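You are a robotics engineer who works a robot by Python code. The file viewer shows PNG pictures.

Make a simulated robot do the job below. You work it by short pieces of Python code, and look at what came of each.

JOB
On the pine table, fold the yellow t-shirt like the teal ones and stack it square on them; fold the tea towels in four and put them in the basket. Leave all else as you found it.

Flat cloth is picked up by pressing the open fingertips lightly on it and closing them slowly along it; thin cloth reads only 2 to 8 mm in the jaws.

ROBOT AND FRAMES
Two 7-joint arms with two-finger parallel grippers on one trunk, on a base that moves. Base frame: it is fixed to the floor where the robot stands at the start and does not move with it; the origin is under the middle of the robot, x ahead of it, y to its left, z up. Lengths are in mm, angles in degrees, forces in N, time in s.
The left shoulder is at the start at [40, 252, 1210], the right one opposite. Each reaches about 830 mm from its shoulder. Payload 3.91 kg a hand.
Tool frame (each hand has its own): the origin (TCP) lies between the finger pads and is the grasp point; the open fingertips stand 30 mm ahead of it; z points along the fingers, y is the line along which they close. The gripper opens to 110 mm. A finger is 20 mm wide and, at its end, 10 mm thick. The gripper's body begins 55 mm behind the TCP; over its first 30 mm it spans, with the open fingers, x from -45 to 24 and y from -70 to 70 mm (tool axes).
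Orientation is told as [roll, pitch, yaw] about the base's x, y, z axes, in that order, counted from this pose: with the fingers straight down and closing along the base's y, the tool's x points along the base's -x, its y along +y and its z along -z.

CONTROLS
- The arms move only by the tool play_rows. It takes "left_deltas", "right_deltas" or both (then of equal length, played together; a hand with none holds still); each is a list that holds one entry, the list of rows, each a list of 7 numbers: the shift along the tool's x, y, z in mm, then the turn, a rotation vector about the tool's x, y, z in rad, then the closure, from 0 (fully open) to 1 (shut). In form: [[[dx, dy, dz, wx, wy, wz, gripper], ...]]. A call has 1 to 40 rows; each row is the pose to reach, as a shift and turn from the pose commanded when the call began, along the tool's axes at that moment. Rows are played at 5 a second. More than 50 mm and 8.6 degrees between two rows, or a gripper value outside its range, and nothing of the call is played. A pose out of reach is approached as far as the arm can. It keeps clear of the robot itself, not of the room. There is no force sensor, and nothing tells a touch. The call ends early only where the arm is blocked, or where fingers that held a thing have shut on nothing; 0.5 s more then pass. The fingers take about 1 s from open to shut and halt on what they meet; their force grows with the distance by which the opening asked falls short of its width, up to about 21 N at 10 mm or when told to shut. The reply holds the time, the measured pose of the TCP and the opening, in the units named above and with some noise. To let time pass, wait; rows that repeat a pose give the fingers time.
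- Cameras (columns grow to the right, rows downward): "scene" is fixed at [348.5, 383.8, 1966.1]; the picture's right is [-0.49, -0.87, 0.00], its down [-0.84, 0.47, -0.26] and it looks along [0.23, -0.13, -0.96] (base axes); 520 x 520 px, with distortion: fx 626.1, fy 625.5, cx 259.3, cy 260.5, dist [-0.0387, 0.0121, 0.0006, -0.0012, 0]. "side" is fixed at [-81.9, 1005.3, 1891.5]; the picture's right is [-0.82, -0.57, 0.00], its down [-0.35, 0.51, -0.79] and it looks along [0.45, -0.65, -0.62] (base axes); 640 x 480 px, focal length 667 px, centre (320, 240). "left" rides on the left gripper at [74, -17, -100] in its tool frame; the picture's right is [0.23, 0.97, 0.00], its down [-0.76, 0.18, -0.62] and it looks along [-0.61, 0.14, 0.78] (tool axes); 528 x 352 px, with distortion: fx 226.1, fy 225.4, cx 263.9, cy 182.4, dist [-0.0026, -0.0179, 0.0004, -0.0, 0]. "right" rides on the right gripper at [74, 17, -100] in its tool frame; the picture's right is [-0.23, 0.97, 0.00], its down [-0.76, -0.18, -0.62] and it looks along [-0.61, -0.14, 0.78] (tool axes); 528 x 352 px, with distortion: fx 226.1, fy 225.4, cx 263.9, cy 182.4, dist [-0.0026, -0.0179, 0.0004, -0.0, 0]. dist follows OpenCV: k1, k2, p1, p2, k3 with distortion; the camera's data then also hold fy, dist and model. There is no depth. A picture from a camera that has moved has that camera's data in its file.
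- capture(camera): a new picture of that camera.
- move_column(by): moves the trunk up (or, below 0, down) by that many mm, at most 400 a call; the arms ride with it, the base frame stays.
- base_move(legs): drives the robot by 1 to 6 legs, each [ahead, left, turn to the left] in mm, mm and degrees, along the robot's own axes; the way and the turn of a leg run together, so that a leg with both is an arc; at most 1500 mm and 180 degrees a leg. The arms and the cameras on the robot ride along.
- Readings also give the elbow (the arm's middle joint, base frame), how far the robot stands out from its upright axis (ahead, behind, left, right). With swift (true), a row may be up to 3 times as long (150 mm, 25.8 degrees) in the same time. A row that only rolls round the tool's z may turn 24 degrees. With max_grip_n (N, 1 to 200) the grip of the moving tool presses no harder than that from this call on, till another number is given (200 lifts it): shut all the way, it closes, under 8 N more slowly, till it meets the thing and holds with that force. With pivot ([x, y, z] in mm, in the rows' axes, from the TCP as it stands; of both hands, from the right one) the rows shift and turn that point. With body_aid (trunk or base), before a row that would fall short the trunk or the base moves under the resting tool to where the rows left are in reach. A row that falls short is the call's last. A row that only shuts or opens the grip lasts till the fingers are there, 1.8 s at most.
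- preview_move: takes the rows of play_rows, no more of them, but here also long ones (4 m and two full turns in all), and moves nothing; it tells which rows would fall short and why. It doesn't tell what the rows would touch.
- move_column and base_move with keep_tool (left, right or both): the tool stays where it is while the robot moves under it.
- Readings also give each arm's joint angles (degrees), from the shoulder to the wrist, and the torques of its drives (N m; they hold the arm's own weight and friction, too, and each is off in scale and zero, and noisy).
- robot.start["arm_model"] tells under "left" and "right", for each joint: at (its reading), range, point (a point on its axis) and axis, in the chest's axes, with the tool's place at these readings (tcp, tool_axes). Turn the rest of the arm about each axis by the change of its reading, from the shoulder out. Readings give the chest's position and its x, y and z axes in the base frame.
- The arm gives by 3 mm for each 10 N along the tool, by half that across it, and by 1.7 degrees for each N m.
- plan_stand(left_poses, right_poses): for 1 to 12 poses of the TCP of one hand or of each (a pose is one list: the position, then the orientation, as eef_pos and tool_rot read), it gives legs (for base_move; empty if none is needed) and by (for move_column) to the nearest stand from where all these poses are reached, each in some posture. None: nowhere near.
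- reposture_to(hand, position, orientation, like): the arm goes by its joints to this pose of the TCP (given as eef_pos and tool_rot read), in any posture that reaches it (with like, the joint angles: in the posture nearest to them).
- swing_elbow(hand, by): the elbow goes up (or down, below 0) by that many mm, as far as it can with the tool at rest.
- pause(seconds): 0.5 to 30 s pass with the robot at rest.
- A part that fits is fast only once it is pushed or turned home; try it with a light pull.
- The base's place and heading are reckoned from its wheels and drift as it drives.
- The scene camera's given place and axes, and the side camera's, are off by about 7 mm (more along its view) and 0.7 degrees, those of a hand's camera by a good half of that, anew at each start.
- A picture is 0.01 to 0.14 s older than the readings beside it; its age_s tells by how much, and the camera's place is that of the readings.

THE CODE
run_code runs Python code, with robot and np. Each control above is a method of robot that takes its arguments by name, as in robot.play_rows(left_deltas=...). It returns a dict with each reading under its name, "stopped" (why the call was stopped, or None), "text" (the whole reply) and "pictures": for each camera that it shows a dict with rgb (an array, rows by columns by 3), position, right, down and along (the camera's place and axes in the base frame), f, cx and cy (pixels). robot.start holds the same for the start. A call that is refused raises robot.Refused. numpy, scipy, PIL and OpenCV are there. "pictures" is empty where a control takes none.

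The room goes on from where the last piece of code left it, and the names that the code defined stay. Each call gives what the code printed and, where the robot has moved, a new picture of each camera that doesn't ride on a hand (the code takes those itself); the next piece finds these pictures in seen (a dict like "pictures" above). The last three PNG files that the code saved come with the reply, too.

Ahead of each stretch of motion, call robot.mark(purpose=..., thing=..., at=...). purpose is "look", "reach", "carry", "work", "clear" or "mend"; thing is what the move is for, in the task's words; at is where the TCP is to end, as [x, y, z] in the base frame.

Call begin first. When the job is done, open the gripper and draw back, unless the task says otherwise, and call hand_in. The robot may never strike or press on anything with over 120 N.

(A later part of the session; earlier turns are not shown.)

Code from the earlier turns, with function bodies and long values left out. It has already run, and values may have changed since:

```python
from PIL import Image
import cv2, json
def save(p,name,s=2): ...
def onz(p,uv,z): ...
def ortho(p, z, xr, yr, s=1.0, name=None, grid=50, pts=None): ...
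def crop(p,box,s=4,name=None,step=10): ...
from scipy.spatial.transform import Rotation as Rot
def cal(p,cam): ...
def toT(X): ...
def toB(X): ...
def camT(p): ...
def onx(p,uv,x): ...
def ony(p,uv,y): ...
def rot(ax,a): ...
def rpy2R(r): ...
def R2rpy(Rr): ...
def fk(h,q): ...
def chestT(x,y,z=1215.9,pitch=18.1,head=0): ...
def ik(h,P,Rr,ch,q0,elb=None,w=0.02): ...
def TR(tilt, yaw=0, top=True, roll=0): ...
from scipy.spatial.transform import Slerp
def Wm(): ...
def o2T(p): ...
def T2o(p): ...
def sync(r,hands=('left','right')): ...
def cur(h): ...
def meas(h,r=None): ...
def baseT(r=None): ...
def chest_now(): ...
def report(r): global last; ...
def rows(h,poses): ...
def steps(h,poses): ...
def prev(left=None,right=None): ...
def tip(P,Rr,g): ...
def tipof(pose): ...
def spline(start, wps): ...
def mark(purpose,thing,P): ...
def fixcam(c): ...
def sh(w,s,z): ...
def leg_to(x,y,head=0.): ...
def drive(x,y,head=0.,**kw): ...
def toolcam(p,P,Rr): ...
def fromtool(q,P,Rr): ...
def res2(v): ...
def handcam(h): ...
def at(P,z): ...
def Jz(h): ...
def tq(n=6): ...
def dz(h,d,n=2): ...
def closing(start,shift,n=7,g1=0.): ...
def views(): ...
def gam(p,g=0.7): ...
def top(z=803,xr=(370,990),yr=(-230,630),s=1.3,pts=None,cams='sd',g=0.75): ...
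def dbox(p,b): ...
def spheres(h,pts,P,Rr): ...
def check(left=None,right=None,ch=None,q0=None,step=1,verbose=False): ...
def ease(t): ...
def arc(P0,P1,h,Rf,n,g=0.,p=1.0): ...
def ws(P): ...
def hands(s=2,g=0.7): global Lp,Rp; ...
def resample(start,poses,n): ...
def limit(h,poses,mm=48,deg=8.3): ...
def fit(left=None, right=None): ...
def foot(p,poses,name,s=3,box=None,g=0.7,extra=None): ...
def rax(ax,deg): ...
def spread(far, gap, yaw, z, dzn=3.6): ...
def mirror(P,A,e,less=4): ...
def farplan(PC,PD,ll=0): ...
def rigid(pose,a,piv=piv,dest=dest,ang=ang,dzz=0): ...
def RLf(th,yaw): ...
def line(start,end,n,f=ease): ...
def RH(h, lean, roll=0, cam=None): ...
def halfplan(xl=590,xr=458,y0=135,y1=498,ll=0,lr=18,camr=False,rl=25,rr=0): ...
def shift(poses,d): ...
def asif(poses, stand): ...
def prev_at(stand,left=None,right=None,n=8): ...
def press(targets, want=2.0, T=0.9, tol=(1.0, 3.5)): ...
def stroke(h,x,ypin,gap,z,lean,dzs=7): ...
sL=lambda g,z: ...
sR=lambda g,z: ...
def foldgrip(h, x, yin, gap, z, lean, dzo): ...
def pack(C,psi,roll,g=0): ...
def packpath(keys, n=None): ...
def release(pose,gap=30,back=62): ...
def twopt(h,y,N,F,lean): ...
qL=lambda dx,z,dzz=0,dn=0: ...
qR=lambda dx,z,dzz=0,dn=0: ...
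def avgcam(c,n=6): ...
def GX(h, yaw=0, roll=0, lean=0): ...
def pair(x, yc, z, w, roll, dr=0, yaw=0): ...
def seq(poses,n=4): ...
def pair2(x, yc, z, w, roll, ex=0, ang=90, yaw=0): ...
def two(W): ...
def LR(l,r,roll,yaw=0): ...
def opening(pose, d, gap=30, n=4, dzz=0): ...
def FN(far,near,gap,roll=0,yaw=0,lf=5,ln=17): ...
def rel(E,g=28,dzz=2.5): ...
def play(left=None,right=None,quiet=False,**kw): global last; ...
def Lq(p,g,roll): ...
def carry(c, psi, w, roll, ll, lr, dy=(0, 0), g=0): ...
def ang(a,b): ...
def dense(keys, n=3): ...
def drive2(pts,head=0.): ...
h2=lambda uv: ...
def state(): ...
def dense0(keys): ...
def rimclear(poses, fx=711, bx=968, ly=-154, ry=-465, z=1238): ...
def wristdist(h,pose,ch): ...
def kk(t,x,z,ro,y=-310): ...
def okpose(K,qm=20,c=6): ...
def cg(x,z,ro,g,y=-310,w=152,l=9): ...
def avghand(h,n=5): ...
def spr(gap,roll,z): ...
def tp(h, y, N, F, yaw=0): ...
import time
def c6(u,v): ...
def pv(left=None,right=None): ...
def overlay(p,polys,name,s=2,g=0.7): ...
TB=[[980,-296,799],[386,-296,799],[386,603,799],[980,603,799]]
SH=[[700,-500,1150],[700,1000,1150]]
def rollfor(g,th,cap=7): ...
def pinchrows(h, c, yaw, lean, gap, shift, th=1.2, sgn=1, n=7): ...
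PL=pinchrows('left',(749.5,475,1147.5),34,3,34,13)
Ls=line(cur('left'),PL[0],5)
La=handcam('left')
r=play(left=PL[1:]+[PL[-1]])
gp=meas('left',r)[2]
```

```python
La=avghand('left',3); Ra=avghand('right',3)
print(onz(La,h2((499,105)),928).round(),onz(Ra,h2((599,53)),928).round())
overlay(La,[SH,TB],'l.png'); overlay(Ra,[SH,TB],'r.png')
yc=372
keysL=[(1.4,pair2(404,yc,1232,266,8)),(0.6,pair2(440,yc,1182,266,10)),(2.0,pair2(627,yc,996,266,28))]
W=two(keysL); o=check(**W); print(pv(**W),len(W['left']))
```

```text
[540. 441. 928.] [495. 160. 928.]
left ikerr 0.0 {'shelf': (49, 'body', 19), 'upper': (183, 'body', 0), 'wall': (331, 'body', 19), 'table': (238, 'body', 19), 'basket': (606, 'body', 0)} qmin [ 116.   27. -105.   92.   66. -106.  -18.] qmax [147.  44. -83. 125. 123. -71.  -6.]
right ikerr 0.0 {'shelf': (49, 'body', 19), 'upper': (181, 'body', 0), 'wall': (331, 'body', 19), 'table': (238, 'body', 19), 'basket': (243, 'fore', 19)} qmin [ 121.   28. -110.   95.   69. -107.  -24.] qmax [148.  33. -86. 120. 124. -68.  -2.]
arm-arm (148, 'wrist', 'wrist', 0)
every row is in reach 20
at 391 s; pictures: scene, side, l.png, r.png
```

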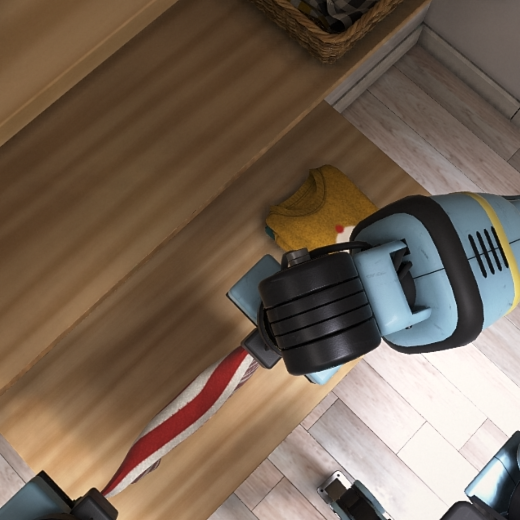

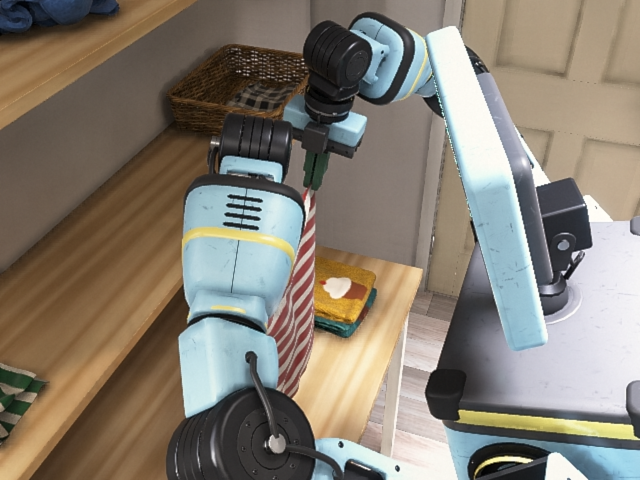

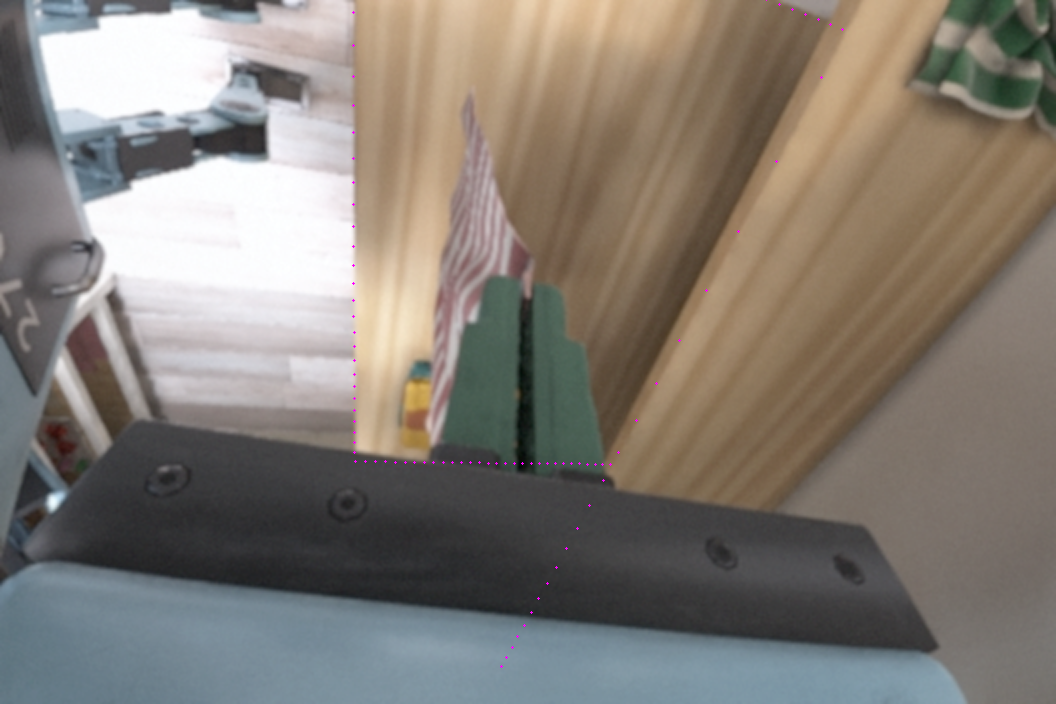

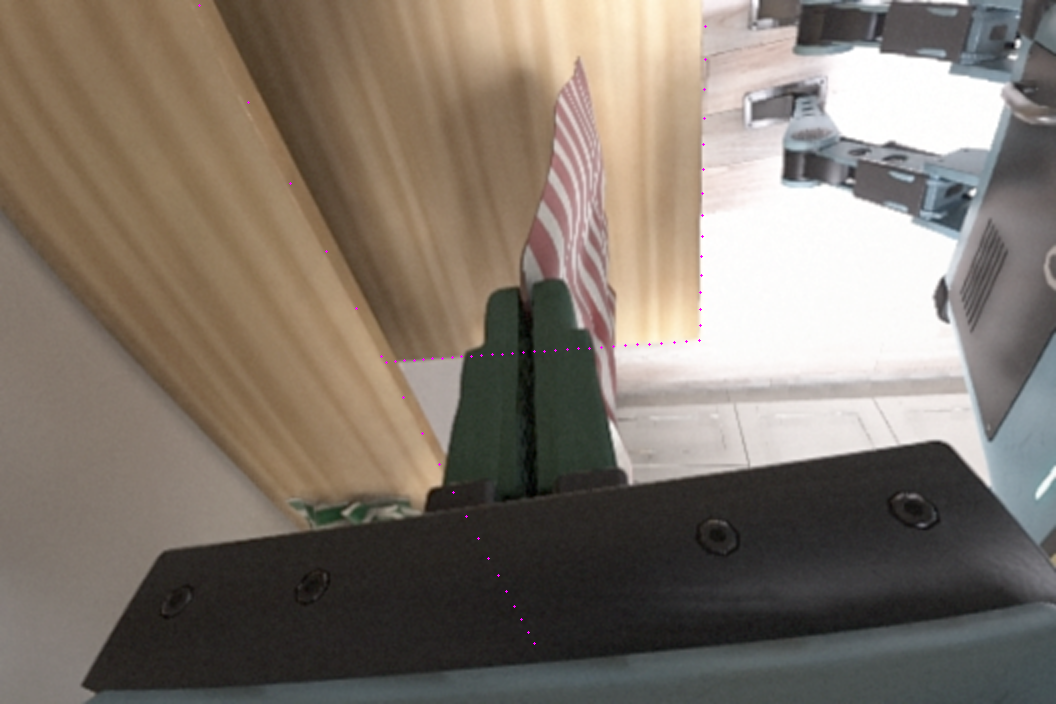

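```python
def topred(p,u0,u1):
    im=p['rgb'].astype(float); m=((im[...,2]/(im[...,0]+1))>0.78)|((im[...,1]/(im[...,0]+1))<0.62)
    m[:, :u0]=0; m[:,u1:]=0; m[:10]=0
    n,lab,st,_=cv2.connectedComponentsWithStats(m.astype(np.uint8)); k=1+np.argmax(st[1:,4]); v,u=np.nonzero(lab==k); i=v.argmin(); return (u[v<=v[i]+1].mean(),v[i])
for i in range(5):
    a=handcam('left'); b=handcam('right'); ua,ub=topred(a,200,290),topred(b,250,330)
    print(ua,ub,onz(a,ua,928).round(),onz(b,ub,928).round()); time.sleep(0.2)
```

```text
(np.float64(233.33333333333334), np.int64(55)) (np.float64(285.3333333333333), np.int64(40)) [510. 430. 928.] [524. 177. 928.]
(np.float64(237.0), np.int64(62)) (np.float64(285.5), np.int64(41)) [519. 419. 928.] [524. 179. 928.]
(np.float64(237.0), np.int64(62)) (np.float64(280.0), np.int64(48)) [519. 419. 928.] [537. 189. 928.]
(np.float64(237.33333333333334), np.int64(62)) (np.float64(285.5), np.int64(41)) [520. 419. 928.] [524. 179. 928.]
(np.float64(237.2), np.int64(62)) (np.float64(285.5), np.int64(41)) [520. 419. 928.] [524. 179. 928.]
at 391 s; pictures: none, as the robot has not moved
```

```python
La=avghand('left',3); Ra=avghand('right',3)
a=crop(gam(La,0.8),(200,20,290,150),7); b=crop(gam(Ra,0.8),(240,10,330,140),7); Image.fromarray(np.hstack([a,b])).save('o.png')
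```

```text
at 391 s; pictures: o.png
```

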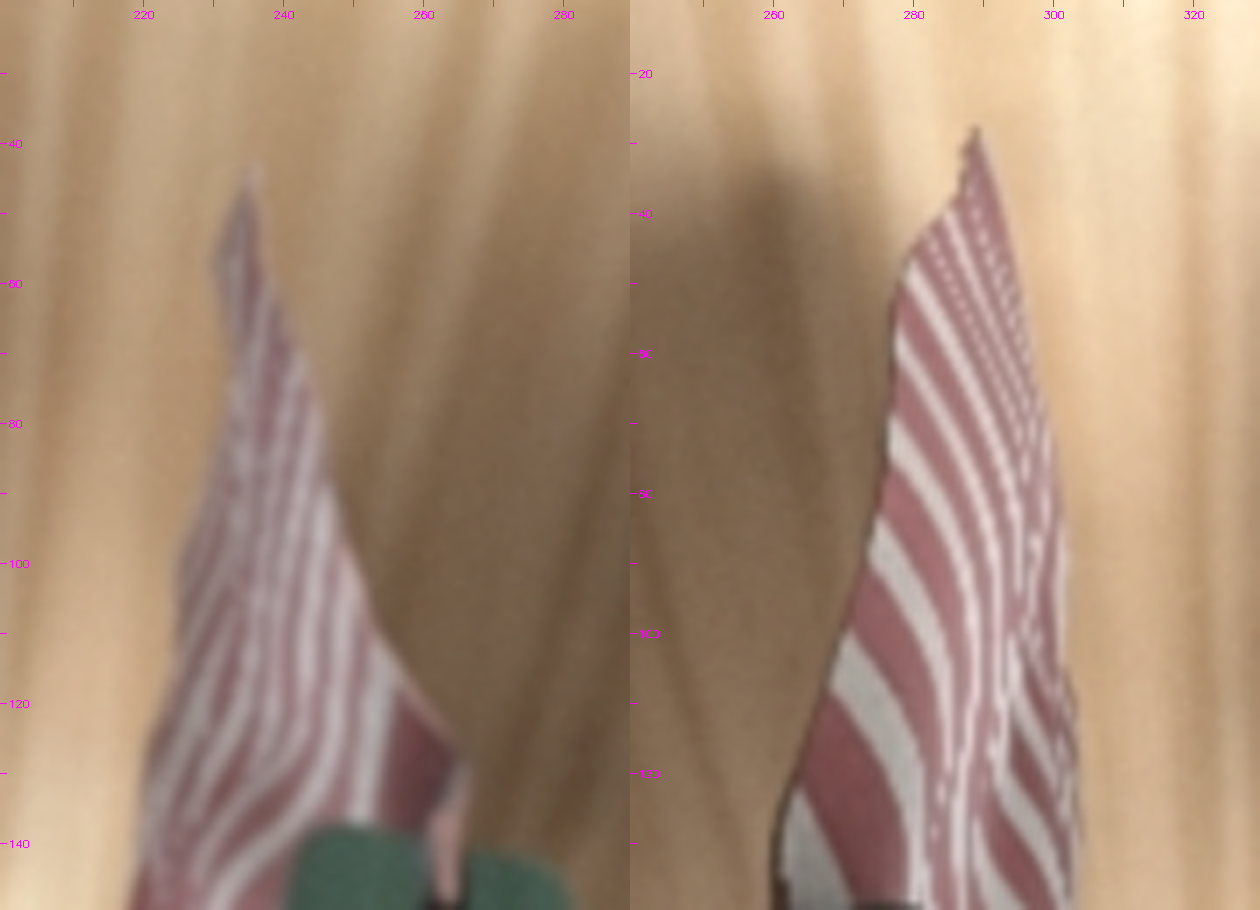

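```python
print(onz(La,(236,43),928).round(),onz(Ra,(289,27.5),928).round())
yc=375
mark('work','tea towel',(608,508,1030))
keysL=[(1.8,pair2(402,yc,1231,266,8,6)),(0.6,pair2(440,yc,1183,266,10,6)),(2.2,pair2(622,yc,998,266,28,6))]
W=two(keysL); print(pv(**W)); play(**W)
hands(); sc=avgcam('scene',3); ortho(sc,800,(380,700),(180,580),2.5,'o.png');
```

```text
[512. 452. 928.] [514. 158. 928.]
every row is in reach
t 395.9 stopped None base [ 78.9 343.    0. ] chest z 1219.8
  left tip [ 621.6  506.9 1003.9] err [-0.4 -1.2 -0.1] ang 0.2 gap 2.7 elb [ 391.  783. 1250.] q [ 116   39 -104  111   66  -72  -12] tq [16.05, 0.01, 7.34, -0.18, -0.58, 0.16, 0.14]
  right tip [621.3 242.1 998.8] err [-0.6  0.   0.9] ang 0.3 gap 2.4 elb [ 419.  -40. 1273.] q [ 120   28 -109  107   69  -70   -5] tq [15.69, 0.22, 9.4, -0.6, -0.57, -0.11, -0.31]
at 396 s; pictures: scene, side, l.png, r.png, o.png
```

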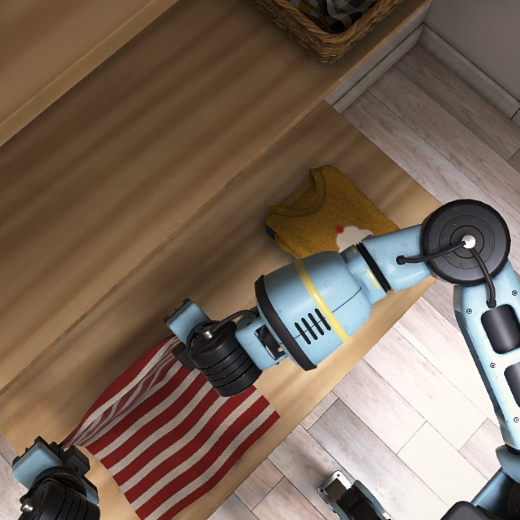

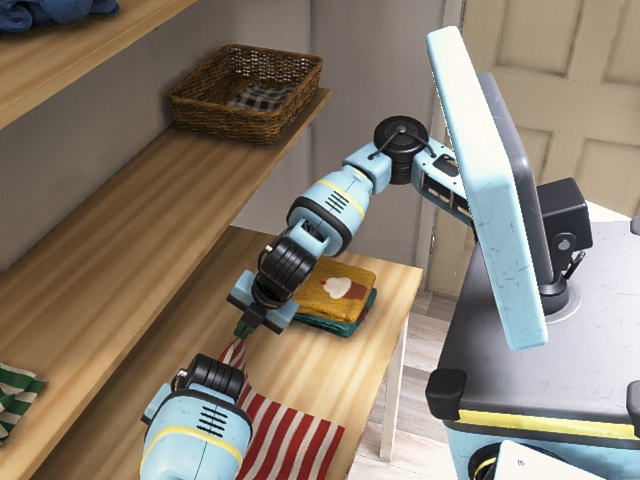

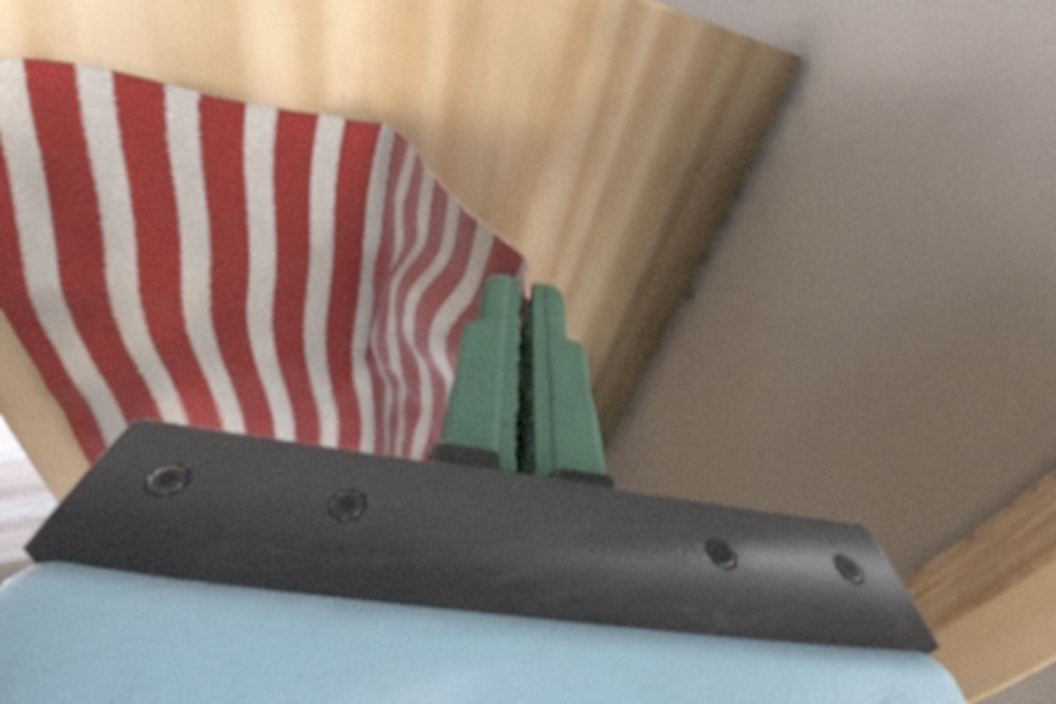

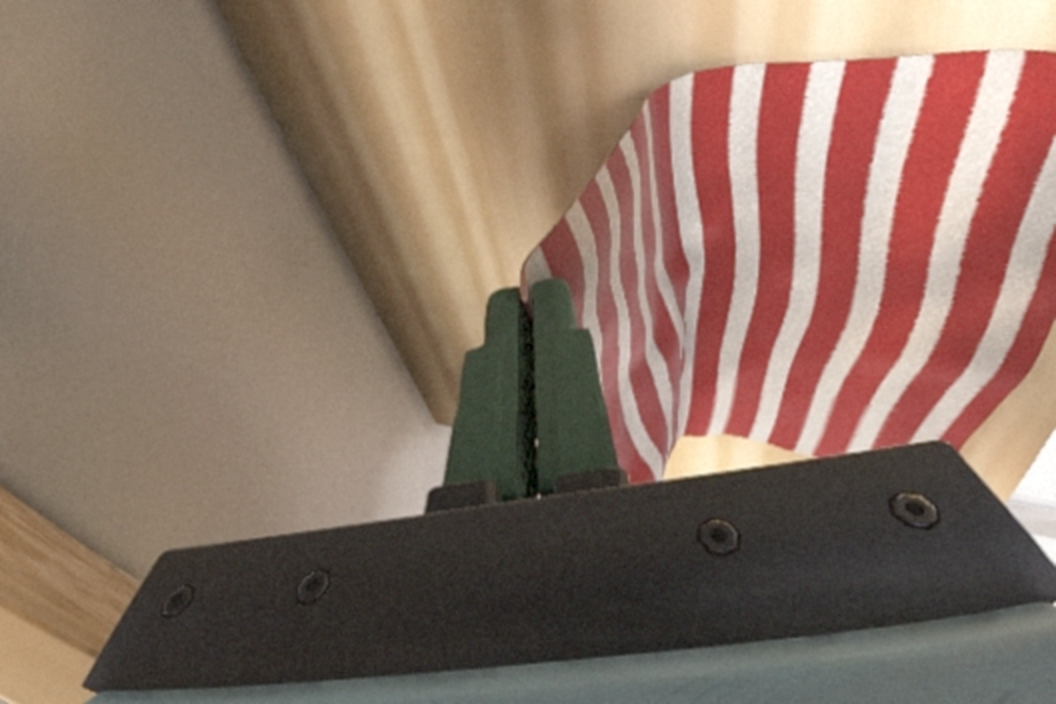

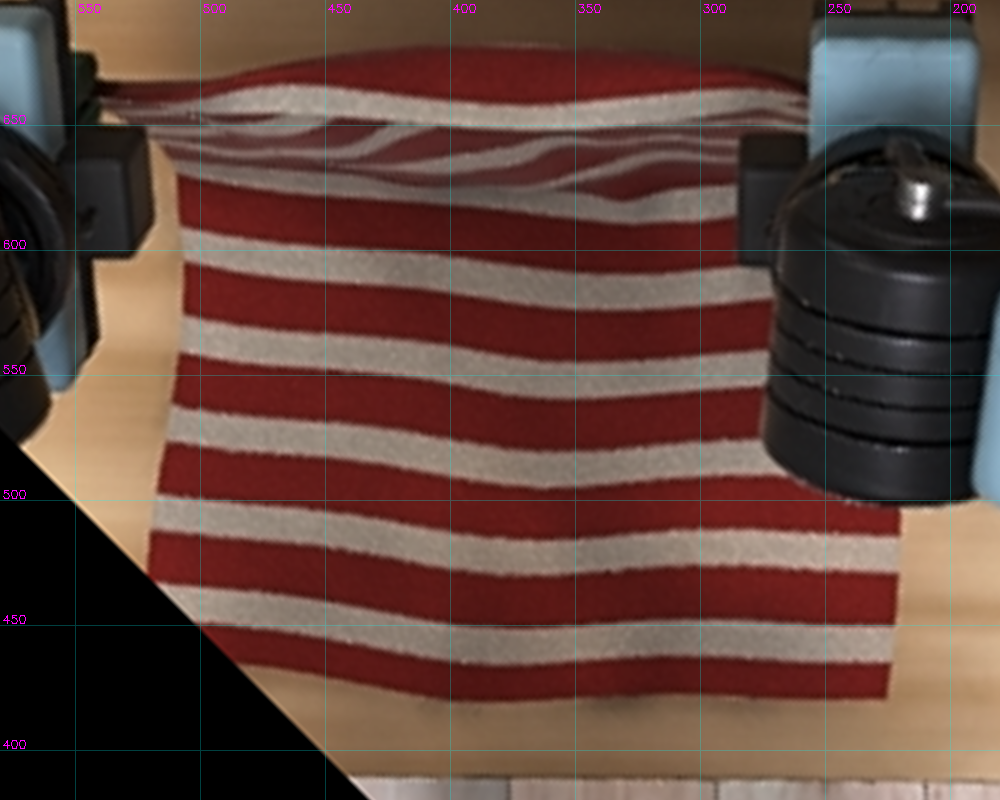

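```python
mark('work','tea towel',(470,509,890))
W=two([(1.4,LR((507,507,907),(492,241,903),12,-3)),(0.8,LR((469,509,856),(452,242,854),4,-4))]); print(pv(**W)); play(**W)
La=avghand('left',3); Ra=avghand('right',3)
ortho(gam(La,0.8),800,(400,660),(460,560),4,'l.png',grid=10); ortho(gam(Ra,0.8),800,(400,660),(190,290),4,'r.png',grid=10)
Image.fromarray(np.hstack([np.array(Image.open('l.png')),np.array(Image.open('r.png'))])).save('o2.png')
save(gam(La,0.7),'l.png',2); sc=avgcam('scene',3); ortho(sc,802,(380,700),(180,580),2.5,'o.png');
```

```text
every row is in reach
t 399.0 stopped None base [ 78.8 343.1   0. ] chest z 1219.7
  left tip [469.3 508.8 856.1] err [ 0.3 -0.1  0.1] ang 0.2 gap 2.7 elb [ 385.  792. 1182.] q [ 103   41 -111  120   70  -70  -11] tq [14.18, -0.14, 6.25, 1.45, -0.14, -0.03, 0.06]
  right tip [451.8 242.1 853.8] err [-0.2  0.1 -0.2] ang 0.2 gap 2.4 elb [ 423.  -40. 1196.] q [ 106   28 -115  118   72  -68    9] tq [13.89, 0.9, 8.3, 2.42, -0.06, -0.14, -0.31]
at 399 s; pictures: scene, side, o2.png, l.png, o.png
```

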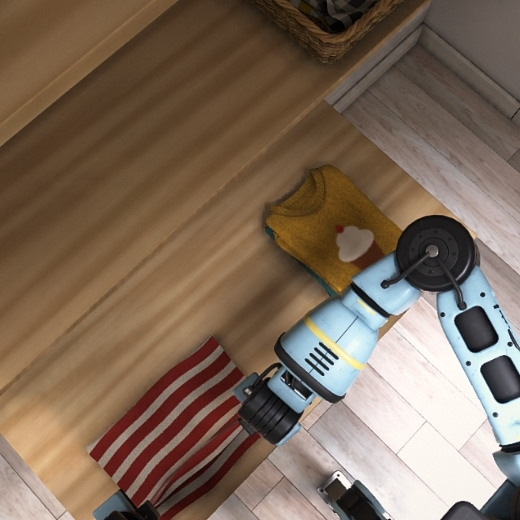

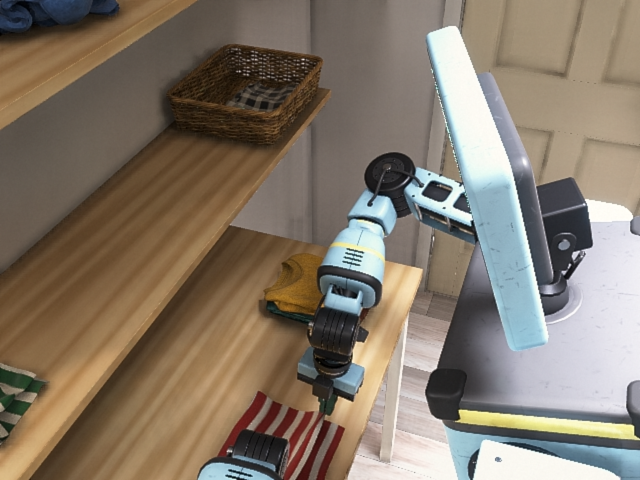

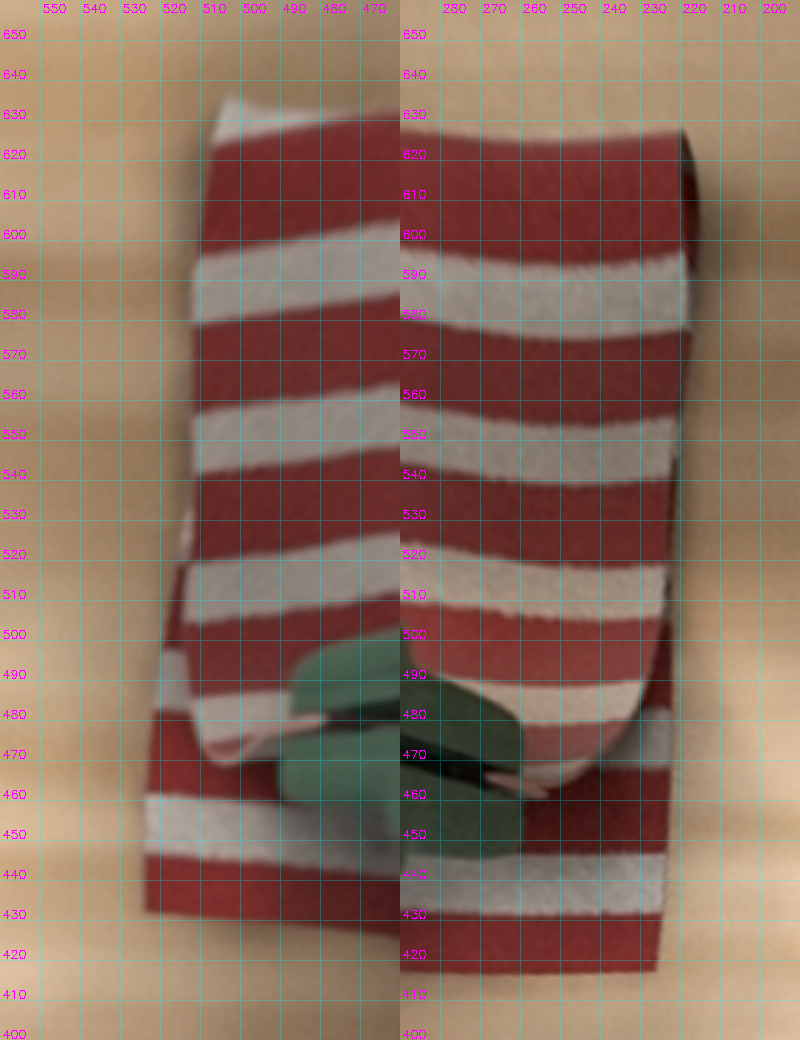

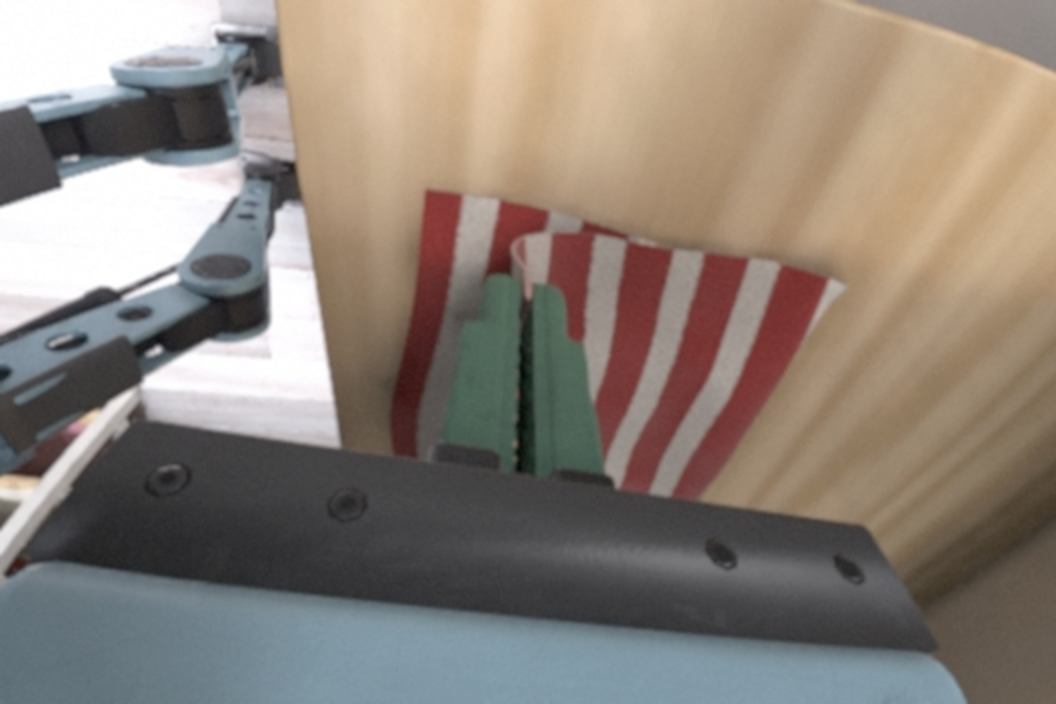

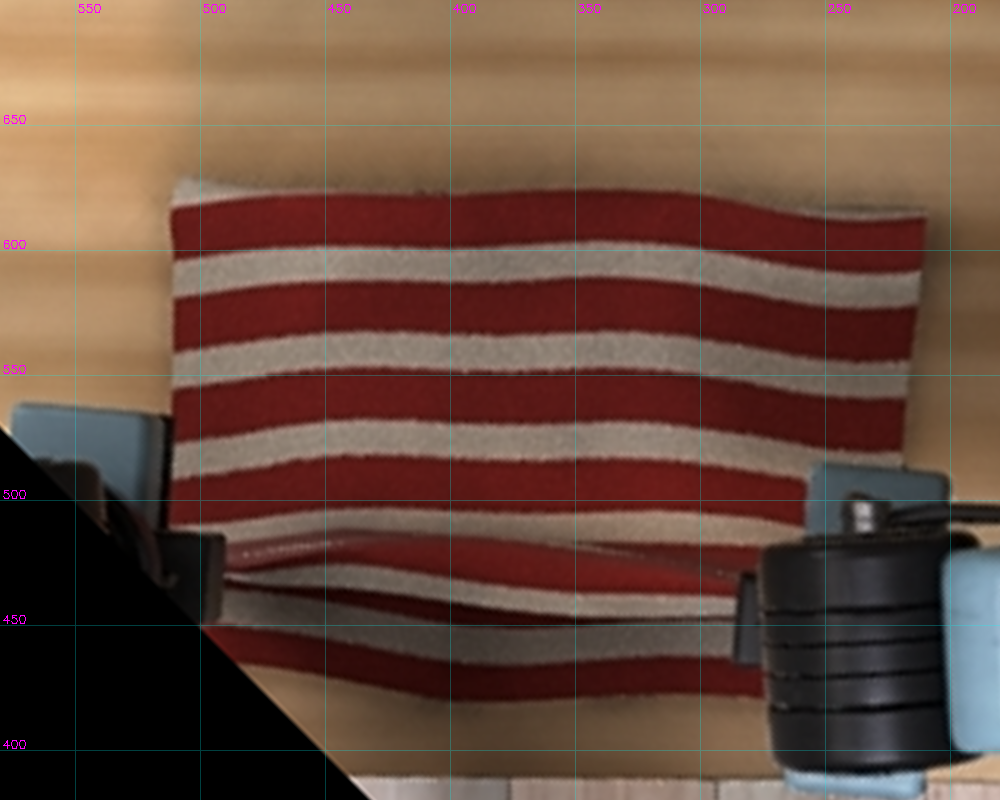

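```python
W=two([(0.4,LR((446,507.5,822),(435,241.5,821),1,-3)),(0.4,LR((438,507.5,803.5),(428.5,241.5,803),0,-3))]); play(**W)
mark('clear','tea towel',(425,510,878))
Lo=opening(cur('left'),(-1,0.05,0),28,4); Ro=opening(cur('right'),(-1,0.05,0),28,4)
Lo+=line(Lo[-1],tip(tipof(Lo[-1])+[0,4,45],Lo[-1][1],32),3); Ro+=line(Ro[-1],tip(tipof(Ro[-1])+[0,0,45],Ro[-1][1],32),3)
play(left=Lo,right=Ro)
La=avghand('left',3); Ra=avghand('right',3)
ortho(gam(La,0.8),801,(400,660),(460,560),4,'l.png',grid=10); ortho(gam(Ra,0.8),801,(400,660),(190,290),4,'r.png',grid=10)
Image.fromarray(np.hstack([np.array(Image.open('l.png')),np.array(Image.open('r.png'))])).save('o2.png')
save(gam(La,0.7),'l.png',2); sc=avgcam('scene',3); ortho(sc,802,(380,700),(180,580),2.5,'o.png');
```

```text
t 400.3 stopped None base [ 78.9 343.1   0. ] chest z 1219.2
  left tip [438.  507.  803.9] err [-0.1 -0.5  0.4] ang 0.2 gap 2.7 elb [ 387.  783. 1154.] q [  98   39 -115  118   67  -67   -8] tq [13.48, 0.19, 5.83, 2.15, -0.04, 0.05, 0.12]
  right tip [428.4 241.2 803. ] err [-0.2 -0.4 -0. ] ang 0.2 gap 2.4 elb [ 422.  -34. 1164.] q [ 101   26 -119  115   70  -64    8] tq [13.04, 0.75, 8.09, 3.14, 0.06, -0.1, -0.35]
t 402.3 stopped None base [ 78.9 343.    0. ] chest z 1219.4
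  left tip [424.6 511.8 848.4] err [-0.5 -0.3 -0.1] ang 0.2 gap 30.6 elb [ 380.  798. 1175.] q [ 102   42 -112  125   70  -71   -6] tq [13.77, 0.83, 5.83, 2.25, -0.05, -0.01, 0.11]
  right tip [415.  242.2 848.4] err [-0.6 -0.1  0.4] ang 0.3 gap 30.9 elb [ 422.  -42. 1191.] q [ 106   28 -116  122   73  -68   10] tq [13.78, 0.26, 8.2, 2.19, 0.08, -0.17, -0.33]
at 402 s; pictures: scene, side, o2.png, l.png, o.png
```

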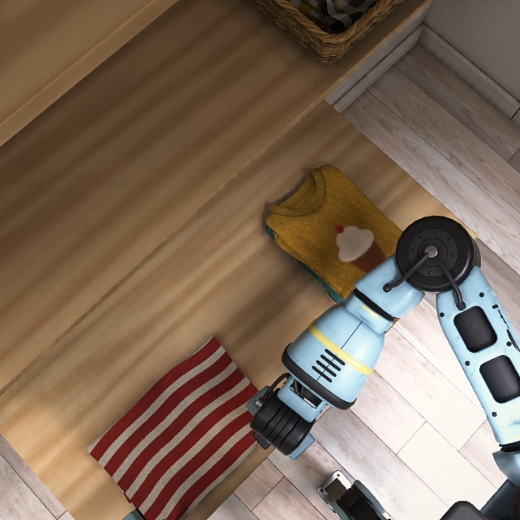

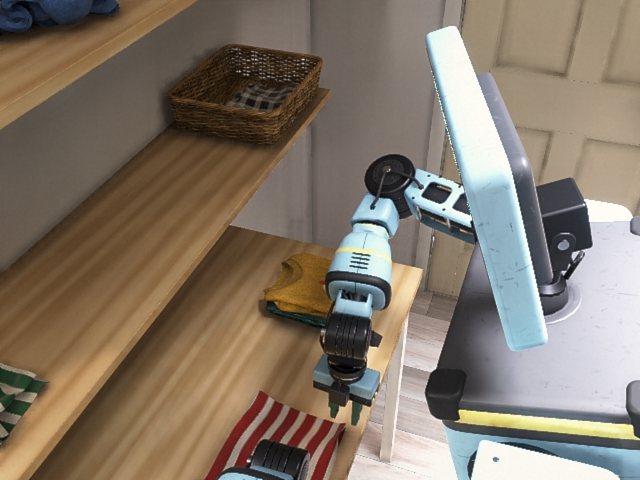

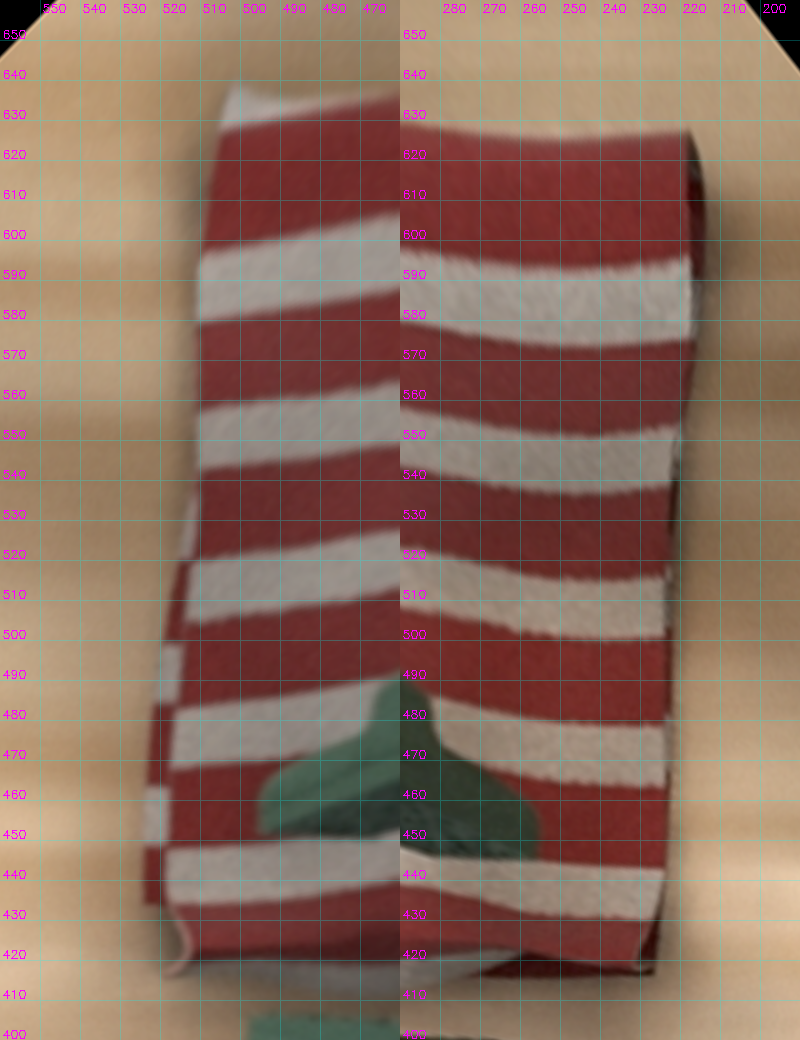

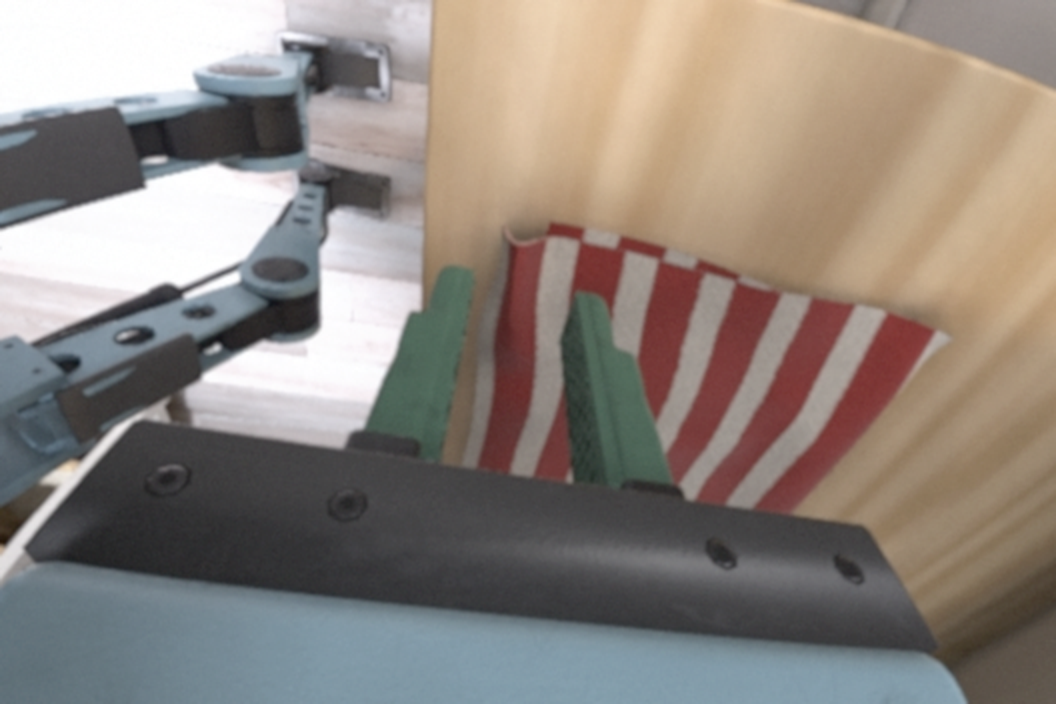

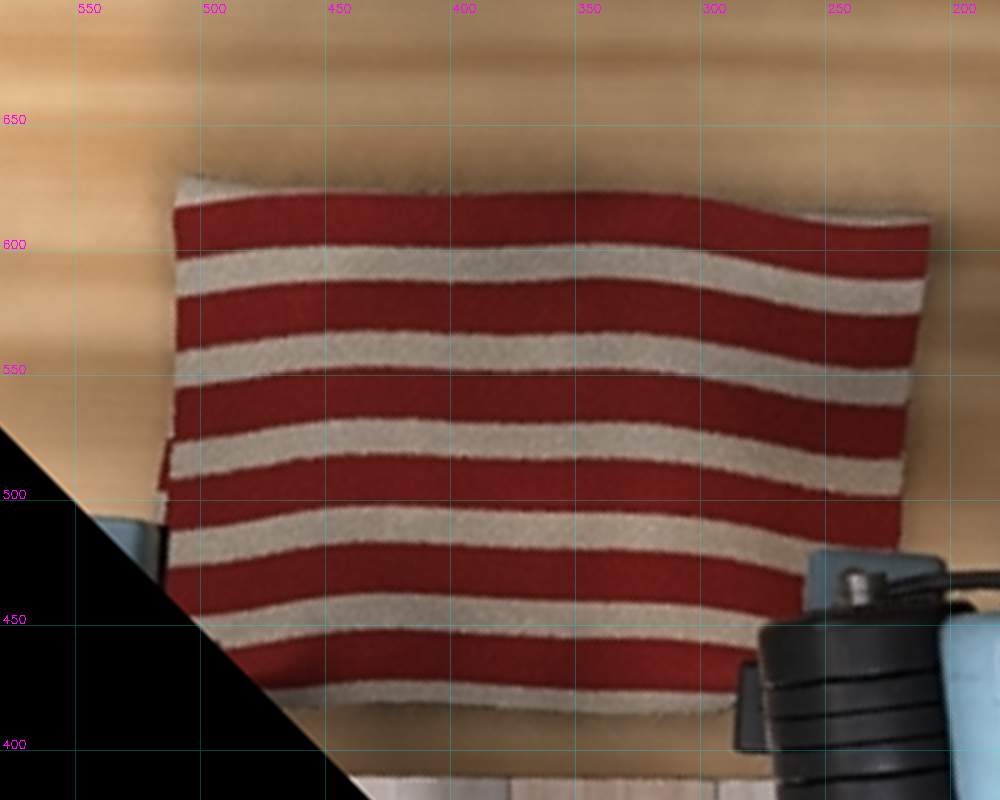

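```python
PL=pinchrows('left',(603,495,798),-93,-4,38,17,th=2.3,n=8); PR=pinchrows('right',(456,507,798),-93,10,43,19.5,th=2.3,n=8)
up=lambda p,dz_: tip(tipof(p)+[0,0,dz_],p[1],p[2])
pre=(up(PL[0],26),up(PR[0],26))
sl=lambda a,b,t: Slerp([0,1],Rot.from_matrix([a[1],b[1]]))(t).as_matrix()
mid=(tip((540,520,872),sl(cur('left'),pre[0],0.6),36),tip((432,365,880),sl(cur('right'),pre[1],0.5),38))
app=two([(1.4,mid),(1.4,pre)])
apex=FN((596,362,916),(449,371,916),0,-4,-3,7,17); end=FN((588,246,809.5),(441,256,808),0,-3,-3,7,18)
pathL=app['left']+PL+seq([PL[-1],apex[0],end[0]],5)[1:]; pathR=app['right']+PR+seq([PR[-1],apex[1],end[1]],5)[1:]
check(pathL,pathR); print(pv(pathL,pathR))
mark('reach','tea towel',(603,495,828)); play(**app)
La=avghand('left',3); Ra=avghand('right',3)
ortho(gam(La,0.8),801,(560,660),(440,550),6,'l.png',grid=10); ortho(gam(Ra,0.8),801,(400,500),(440,550),6,'r.png',grid=10)
Image.fromarray(np.vstack([np.array(Image.open('l.png')),np.array(Image.open('r.png'))])).save('o.png'); hands()
```

```text
left ikerr 0.0 {'shelf': (50, 'cam', 31), 'upper': (362, 'fore', 31), 'wall': (277, 'cam', 17), 'table': (68, 'body', 26), 'basket': (371, 'wrist', 36)} qmin [  96.  -13. -113.   53.   71.  -74. -125.] qmax [ 111.   42. -108.  124.   87.  -56.   -9.]
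right ikerr 0.0 {'shelf': (192, 'fore', 9), 'upper': (397, 'fore', 6), 'wall': (474, 'fore', 9), 'table': (69, 'body', 26), 'basket': (237, 'fore', 0)} qmin [  89.  -19. -116.   70.   43.  -83.   12.] qmax [ 106.   27. -102.  123.   74.  -68.  114.]
arm-arm (23, 'fore', 'wrist', 17)
every row is in reach
t 406.4 stopped None base [ 78.8 343.    0. ] chest z 1219.4
  left tip [602.8 494.8 824. ] err [-0.1 -0.3  0. ] ang 0.2 gap 36.7 elb [ 421.  729. 1175.] q [ 102   28 -113   86   85  -61 -123] tq [18.15, 0.09, 6.78, 0.39, -0.11, 0.12, 0.15]
  right tip [455.7 507.8 824.1] err [-0.3  0.7  0.1] ang 0.3 gap 42.8 elb [ 410.  221. 1121.] q [  91  -18 -105   73   68  -80   99] tq [13.32, -3.28, 8.47, 2.41, -0.14, -0.28, -0.24]
at 406 s; pictures: scene, side, o.png, l.png, r.png
```

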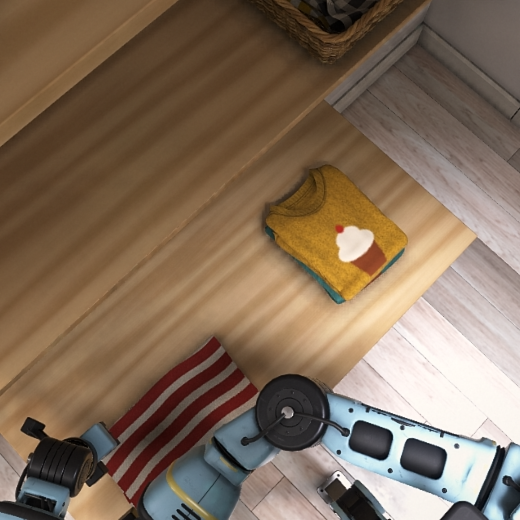

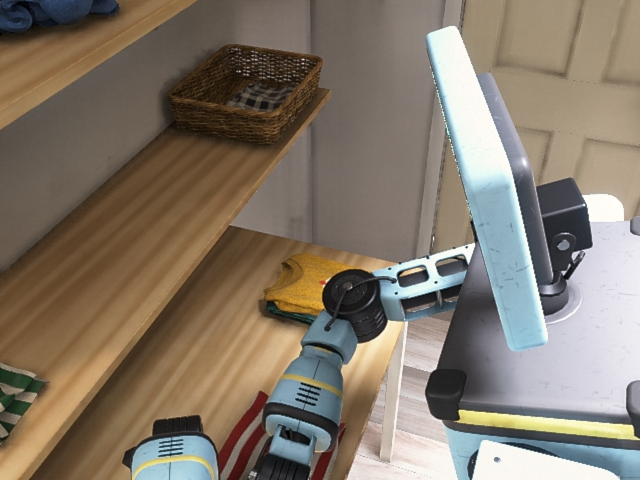

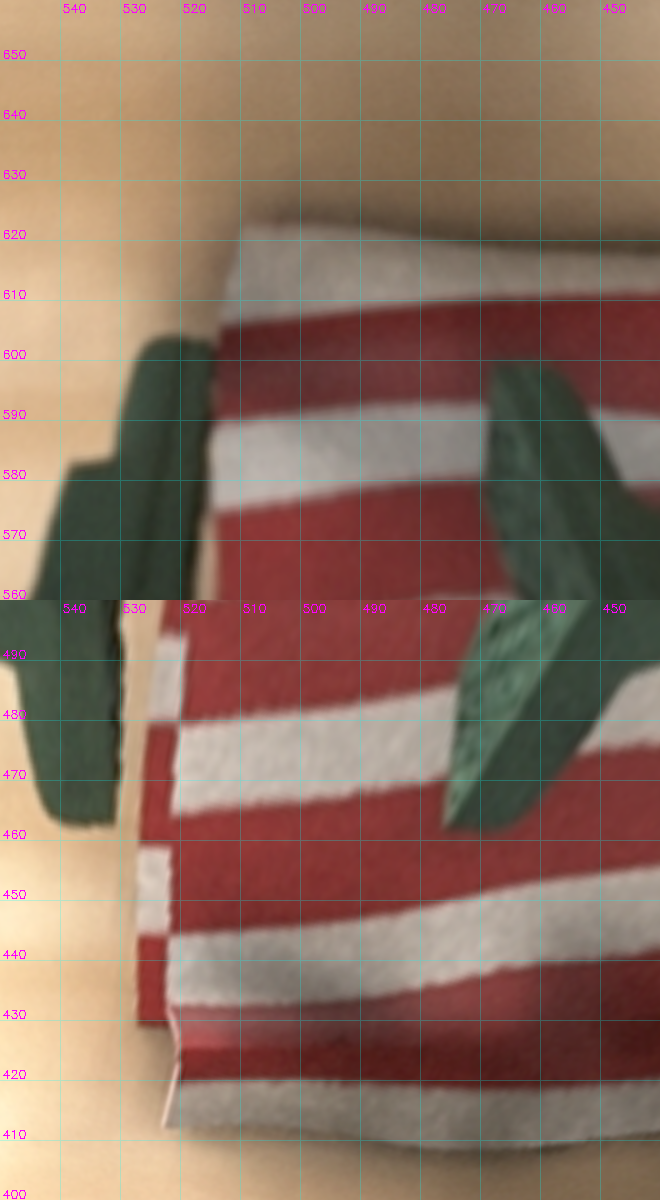

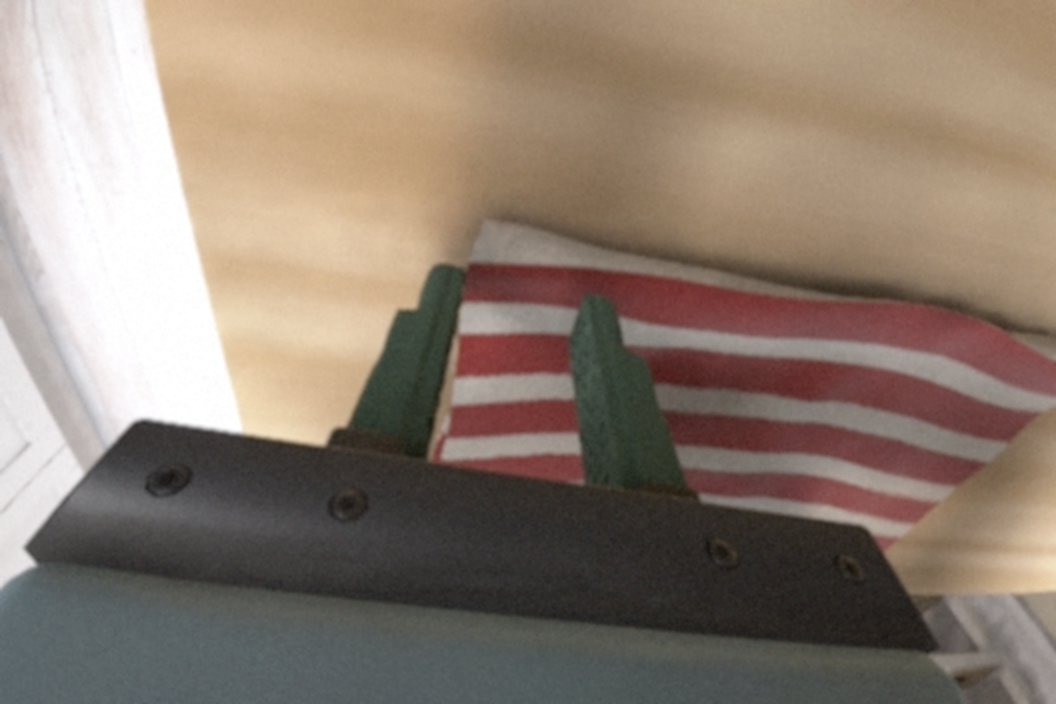

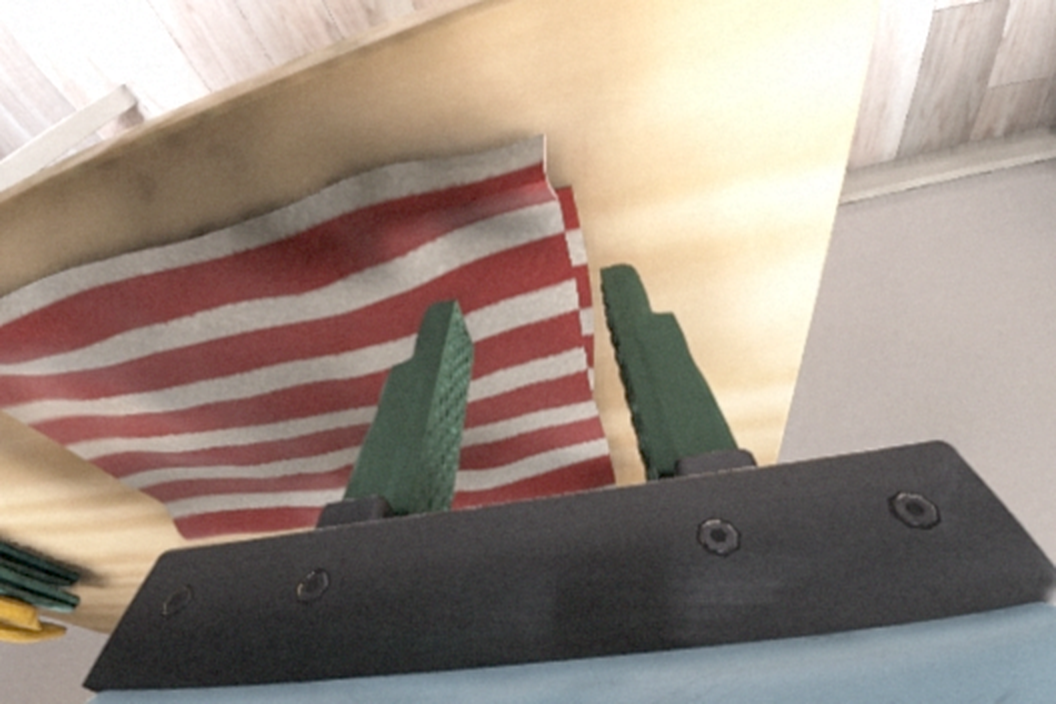

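```python
PL=pinchrows('left',(601,499,798.2),-93,-4,39,17.5,th=2.3,n=8); PR=pinchrows('right',(455,508,798.2),-93,10,43,19.5,th=2.3,n=8)
W=two([(0.4,(up(PL[0],15),up(PR[0],15))),(0.6,(PL[0],PR[0]))]); print(pv(W['left']+PL,W['right']+PR)); play(**W); hands()
```

```text
every row is in reach
t 407.8 stopped None base [ 78.8 343.    0. ] chest z 1219.7
  left tip [600.6 498.  800.5] err [-0.4 -1.   2.3] ang 0.2 gap 39.8 elb [ 420.  727. 1162.] q [ 100   28 -113   84   83  -58 -123] tq [16.22, -0.5, 4.93, 0.18, -0.18, 0.35, 0.13]
  right tip [454.5 507.7 800.8] err [-0.5 -0.3  2.6] ang 0.2 gap 42.8 elb [ 401.  221. 1097.] q [  86  -18 -104   70   64  -80   97] tq [11.64, -4.53, 7.1, 2.42, 0.1, 0.08, -0.29]
at 408 s; pictures: scene, side, l.png, r.png
```

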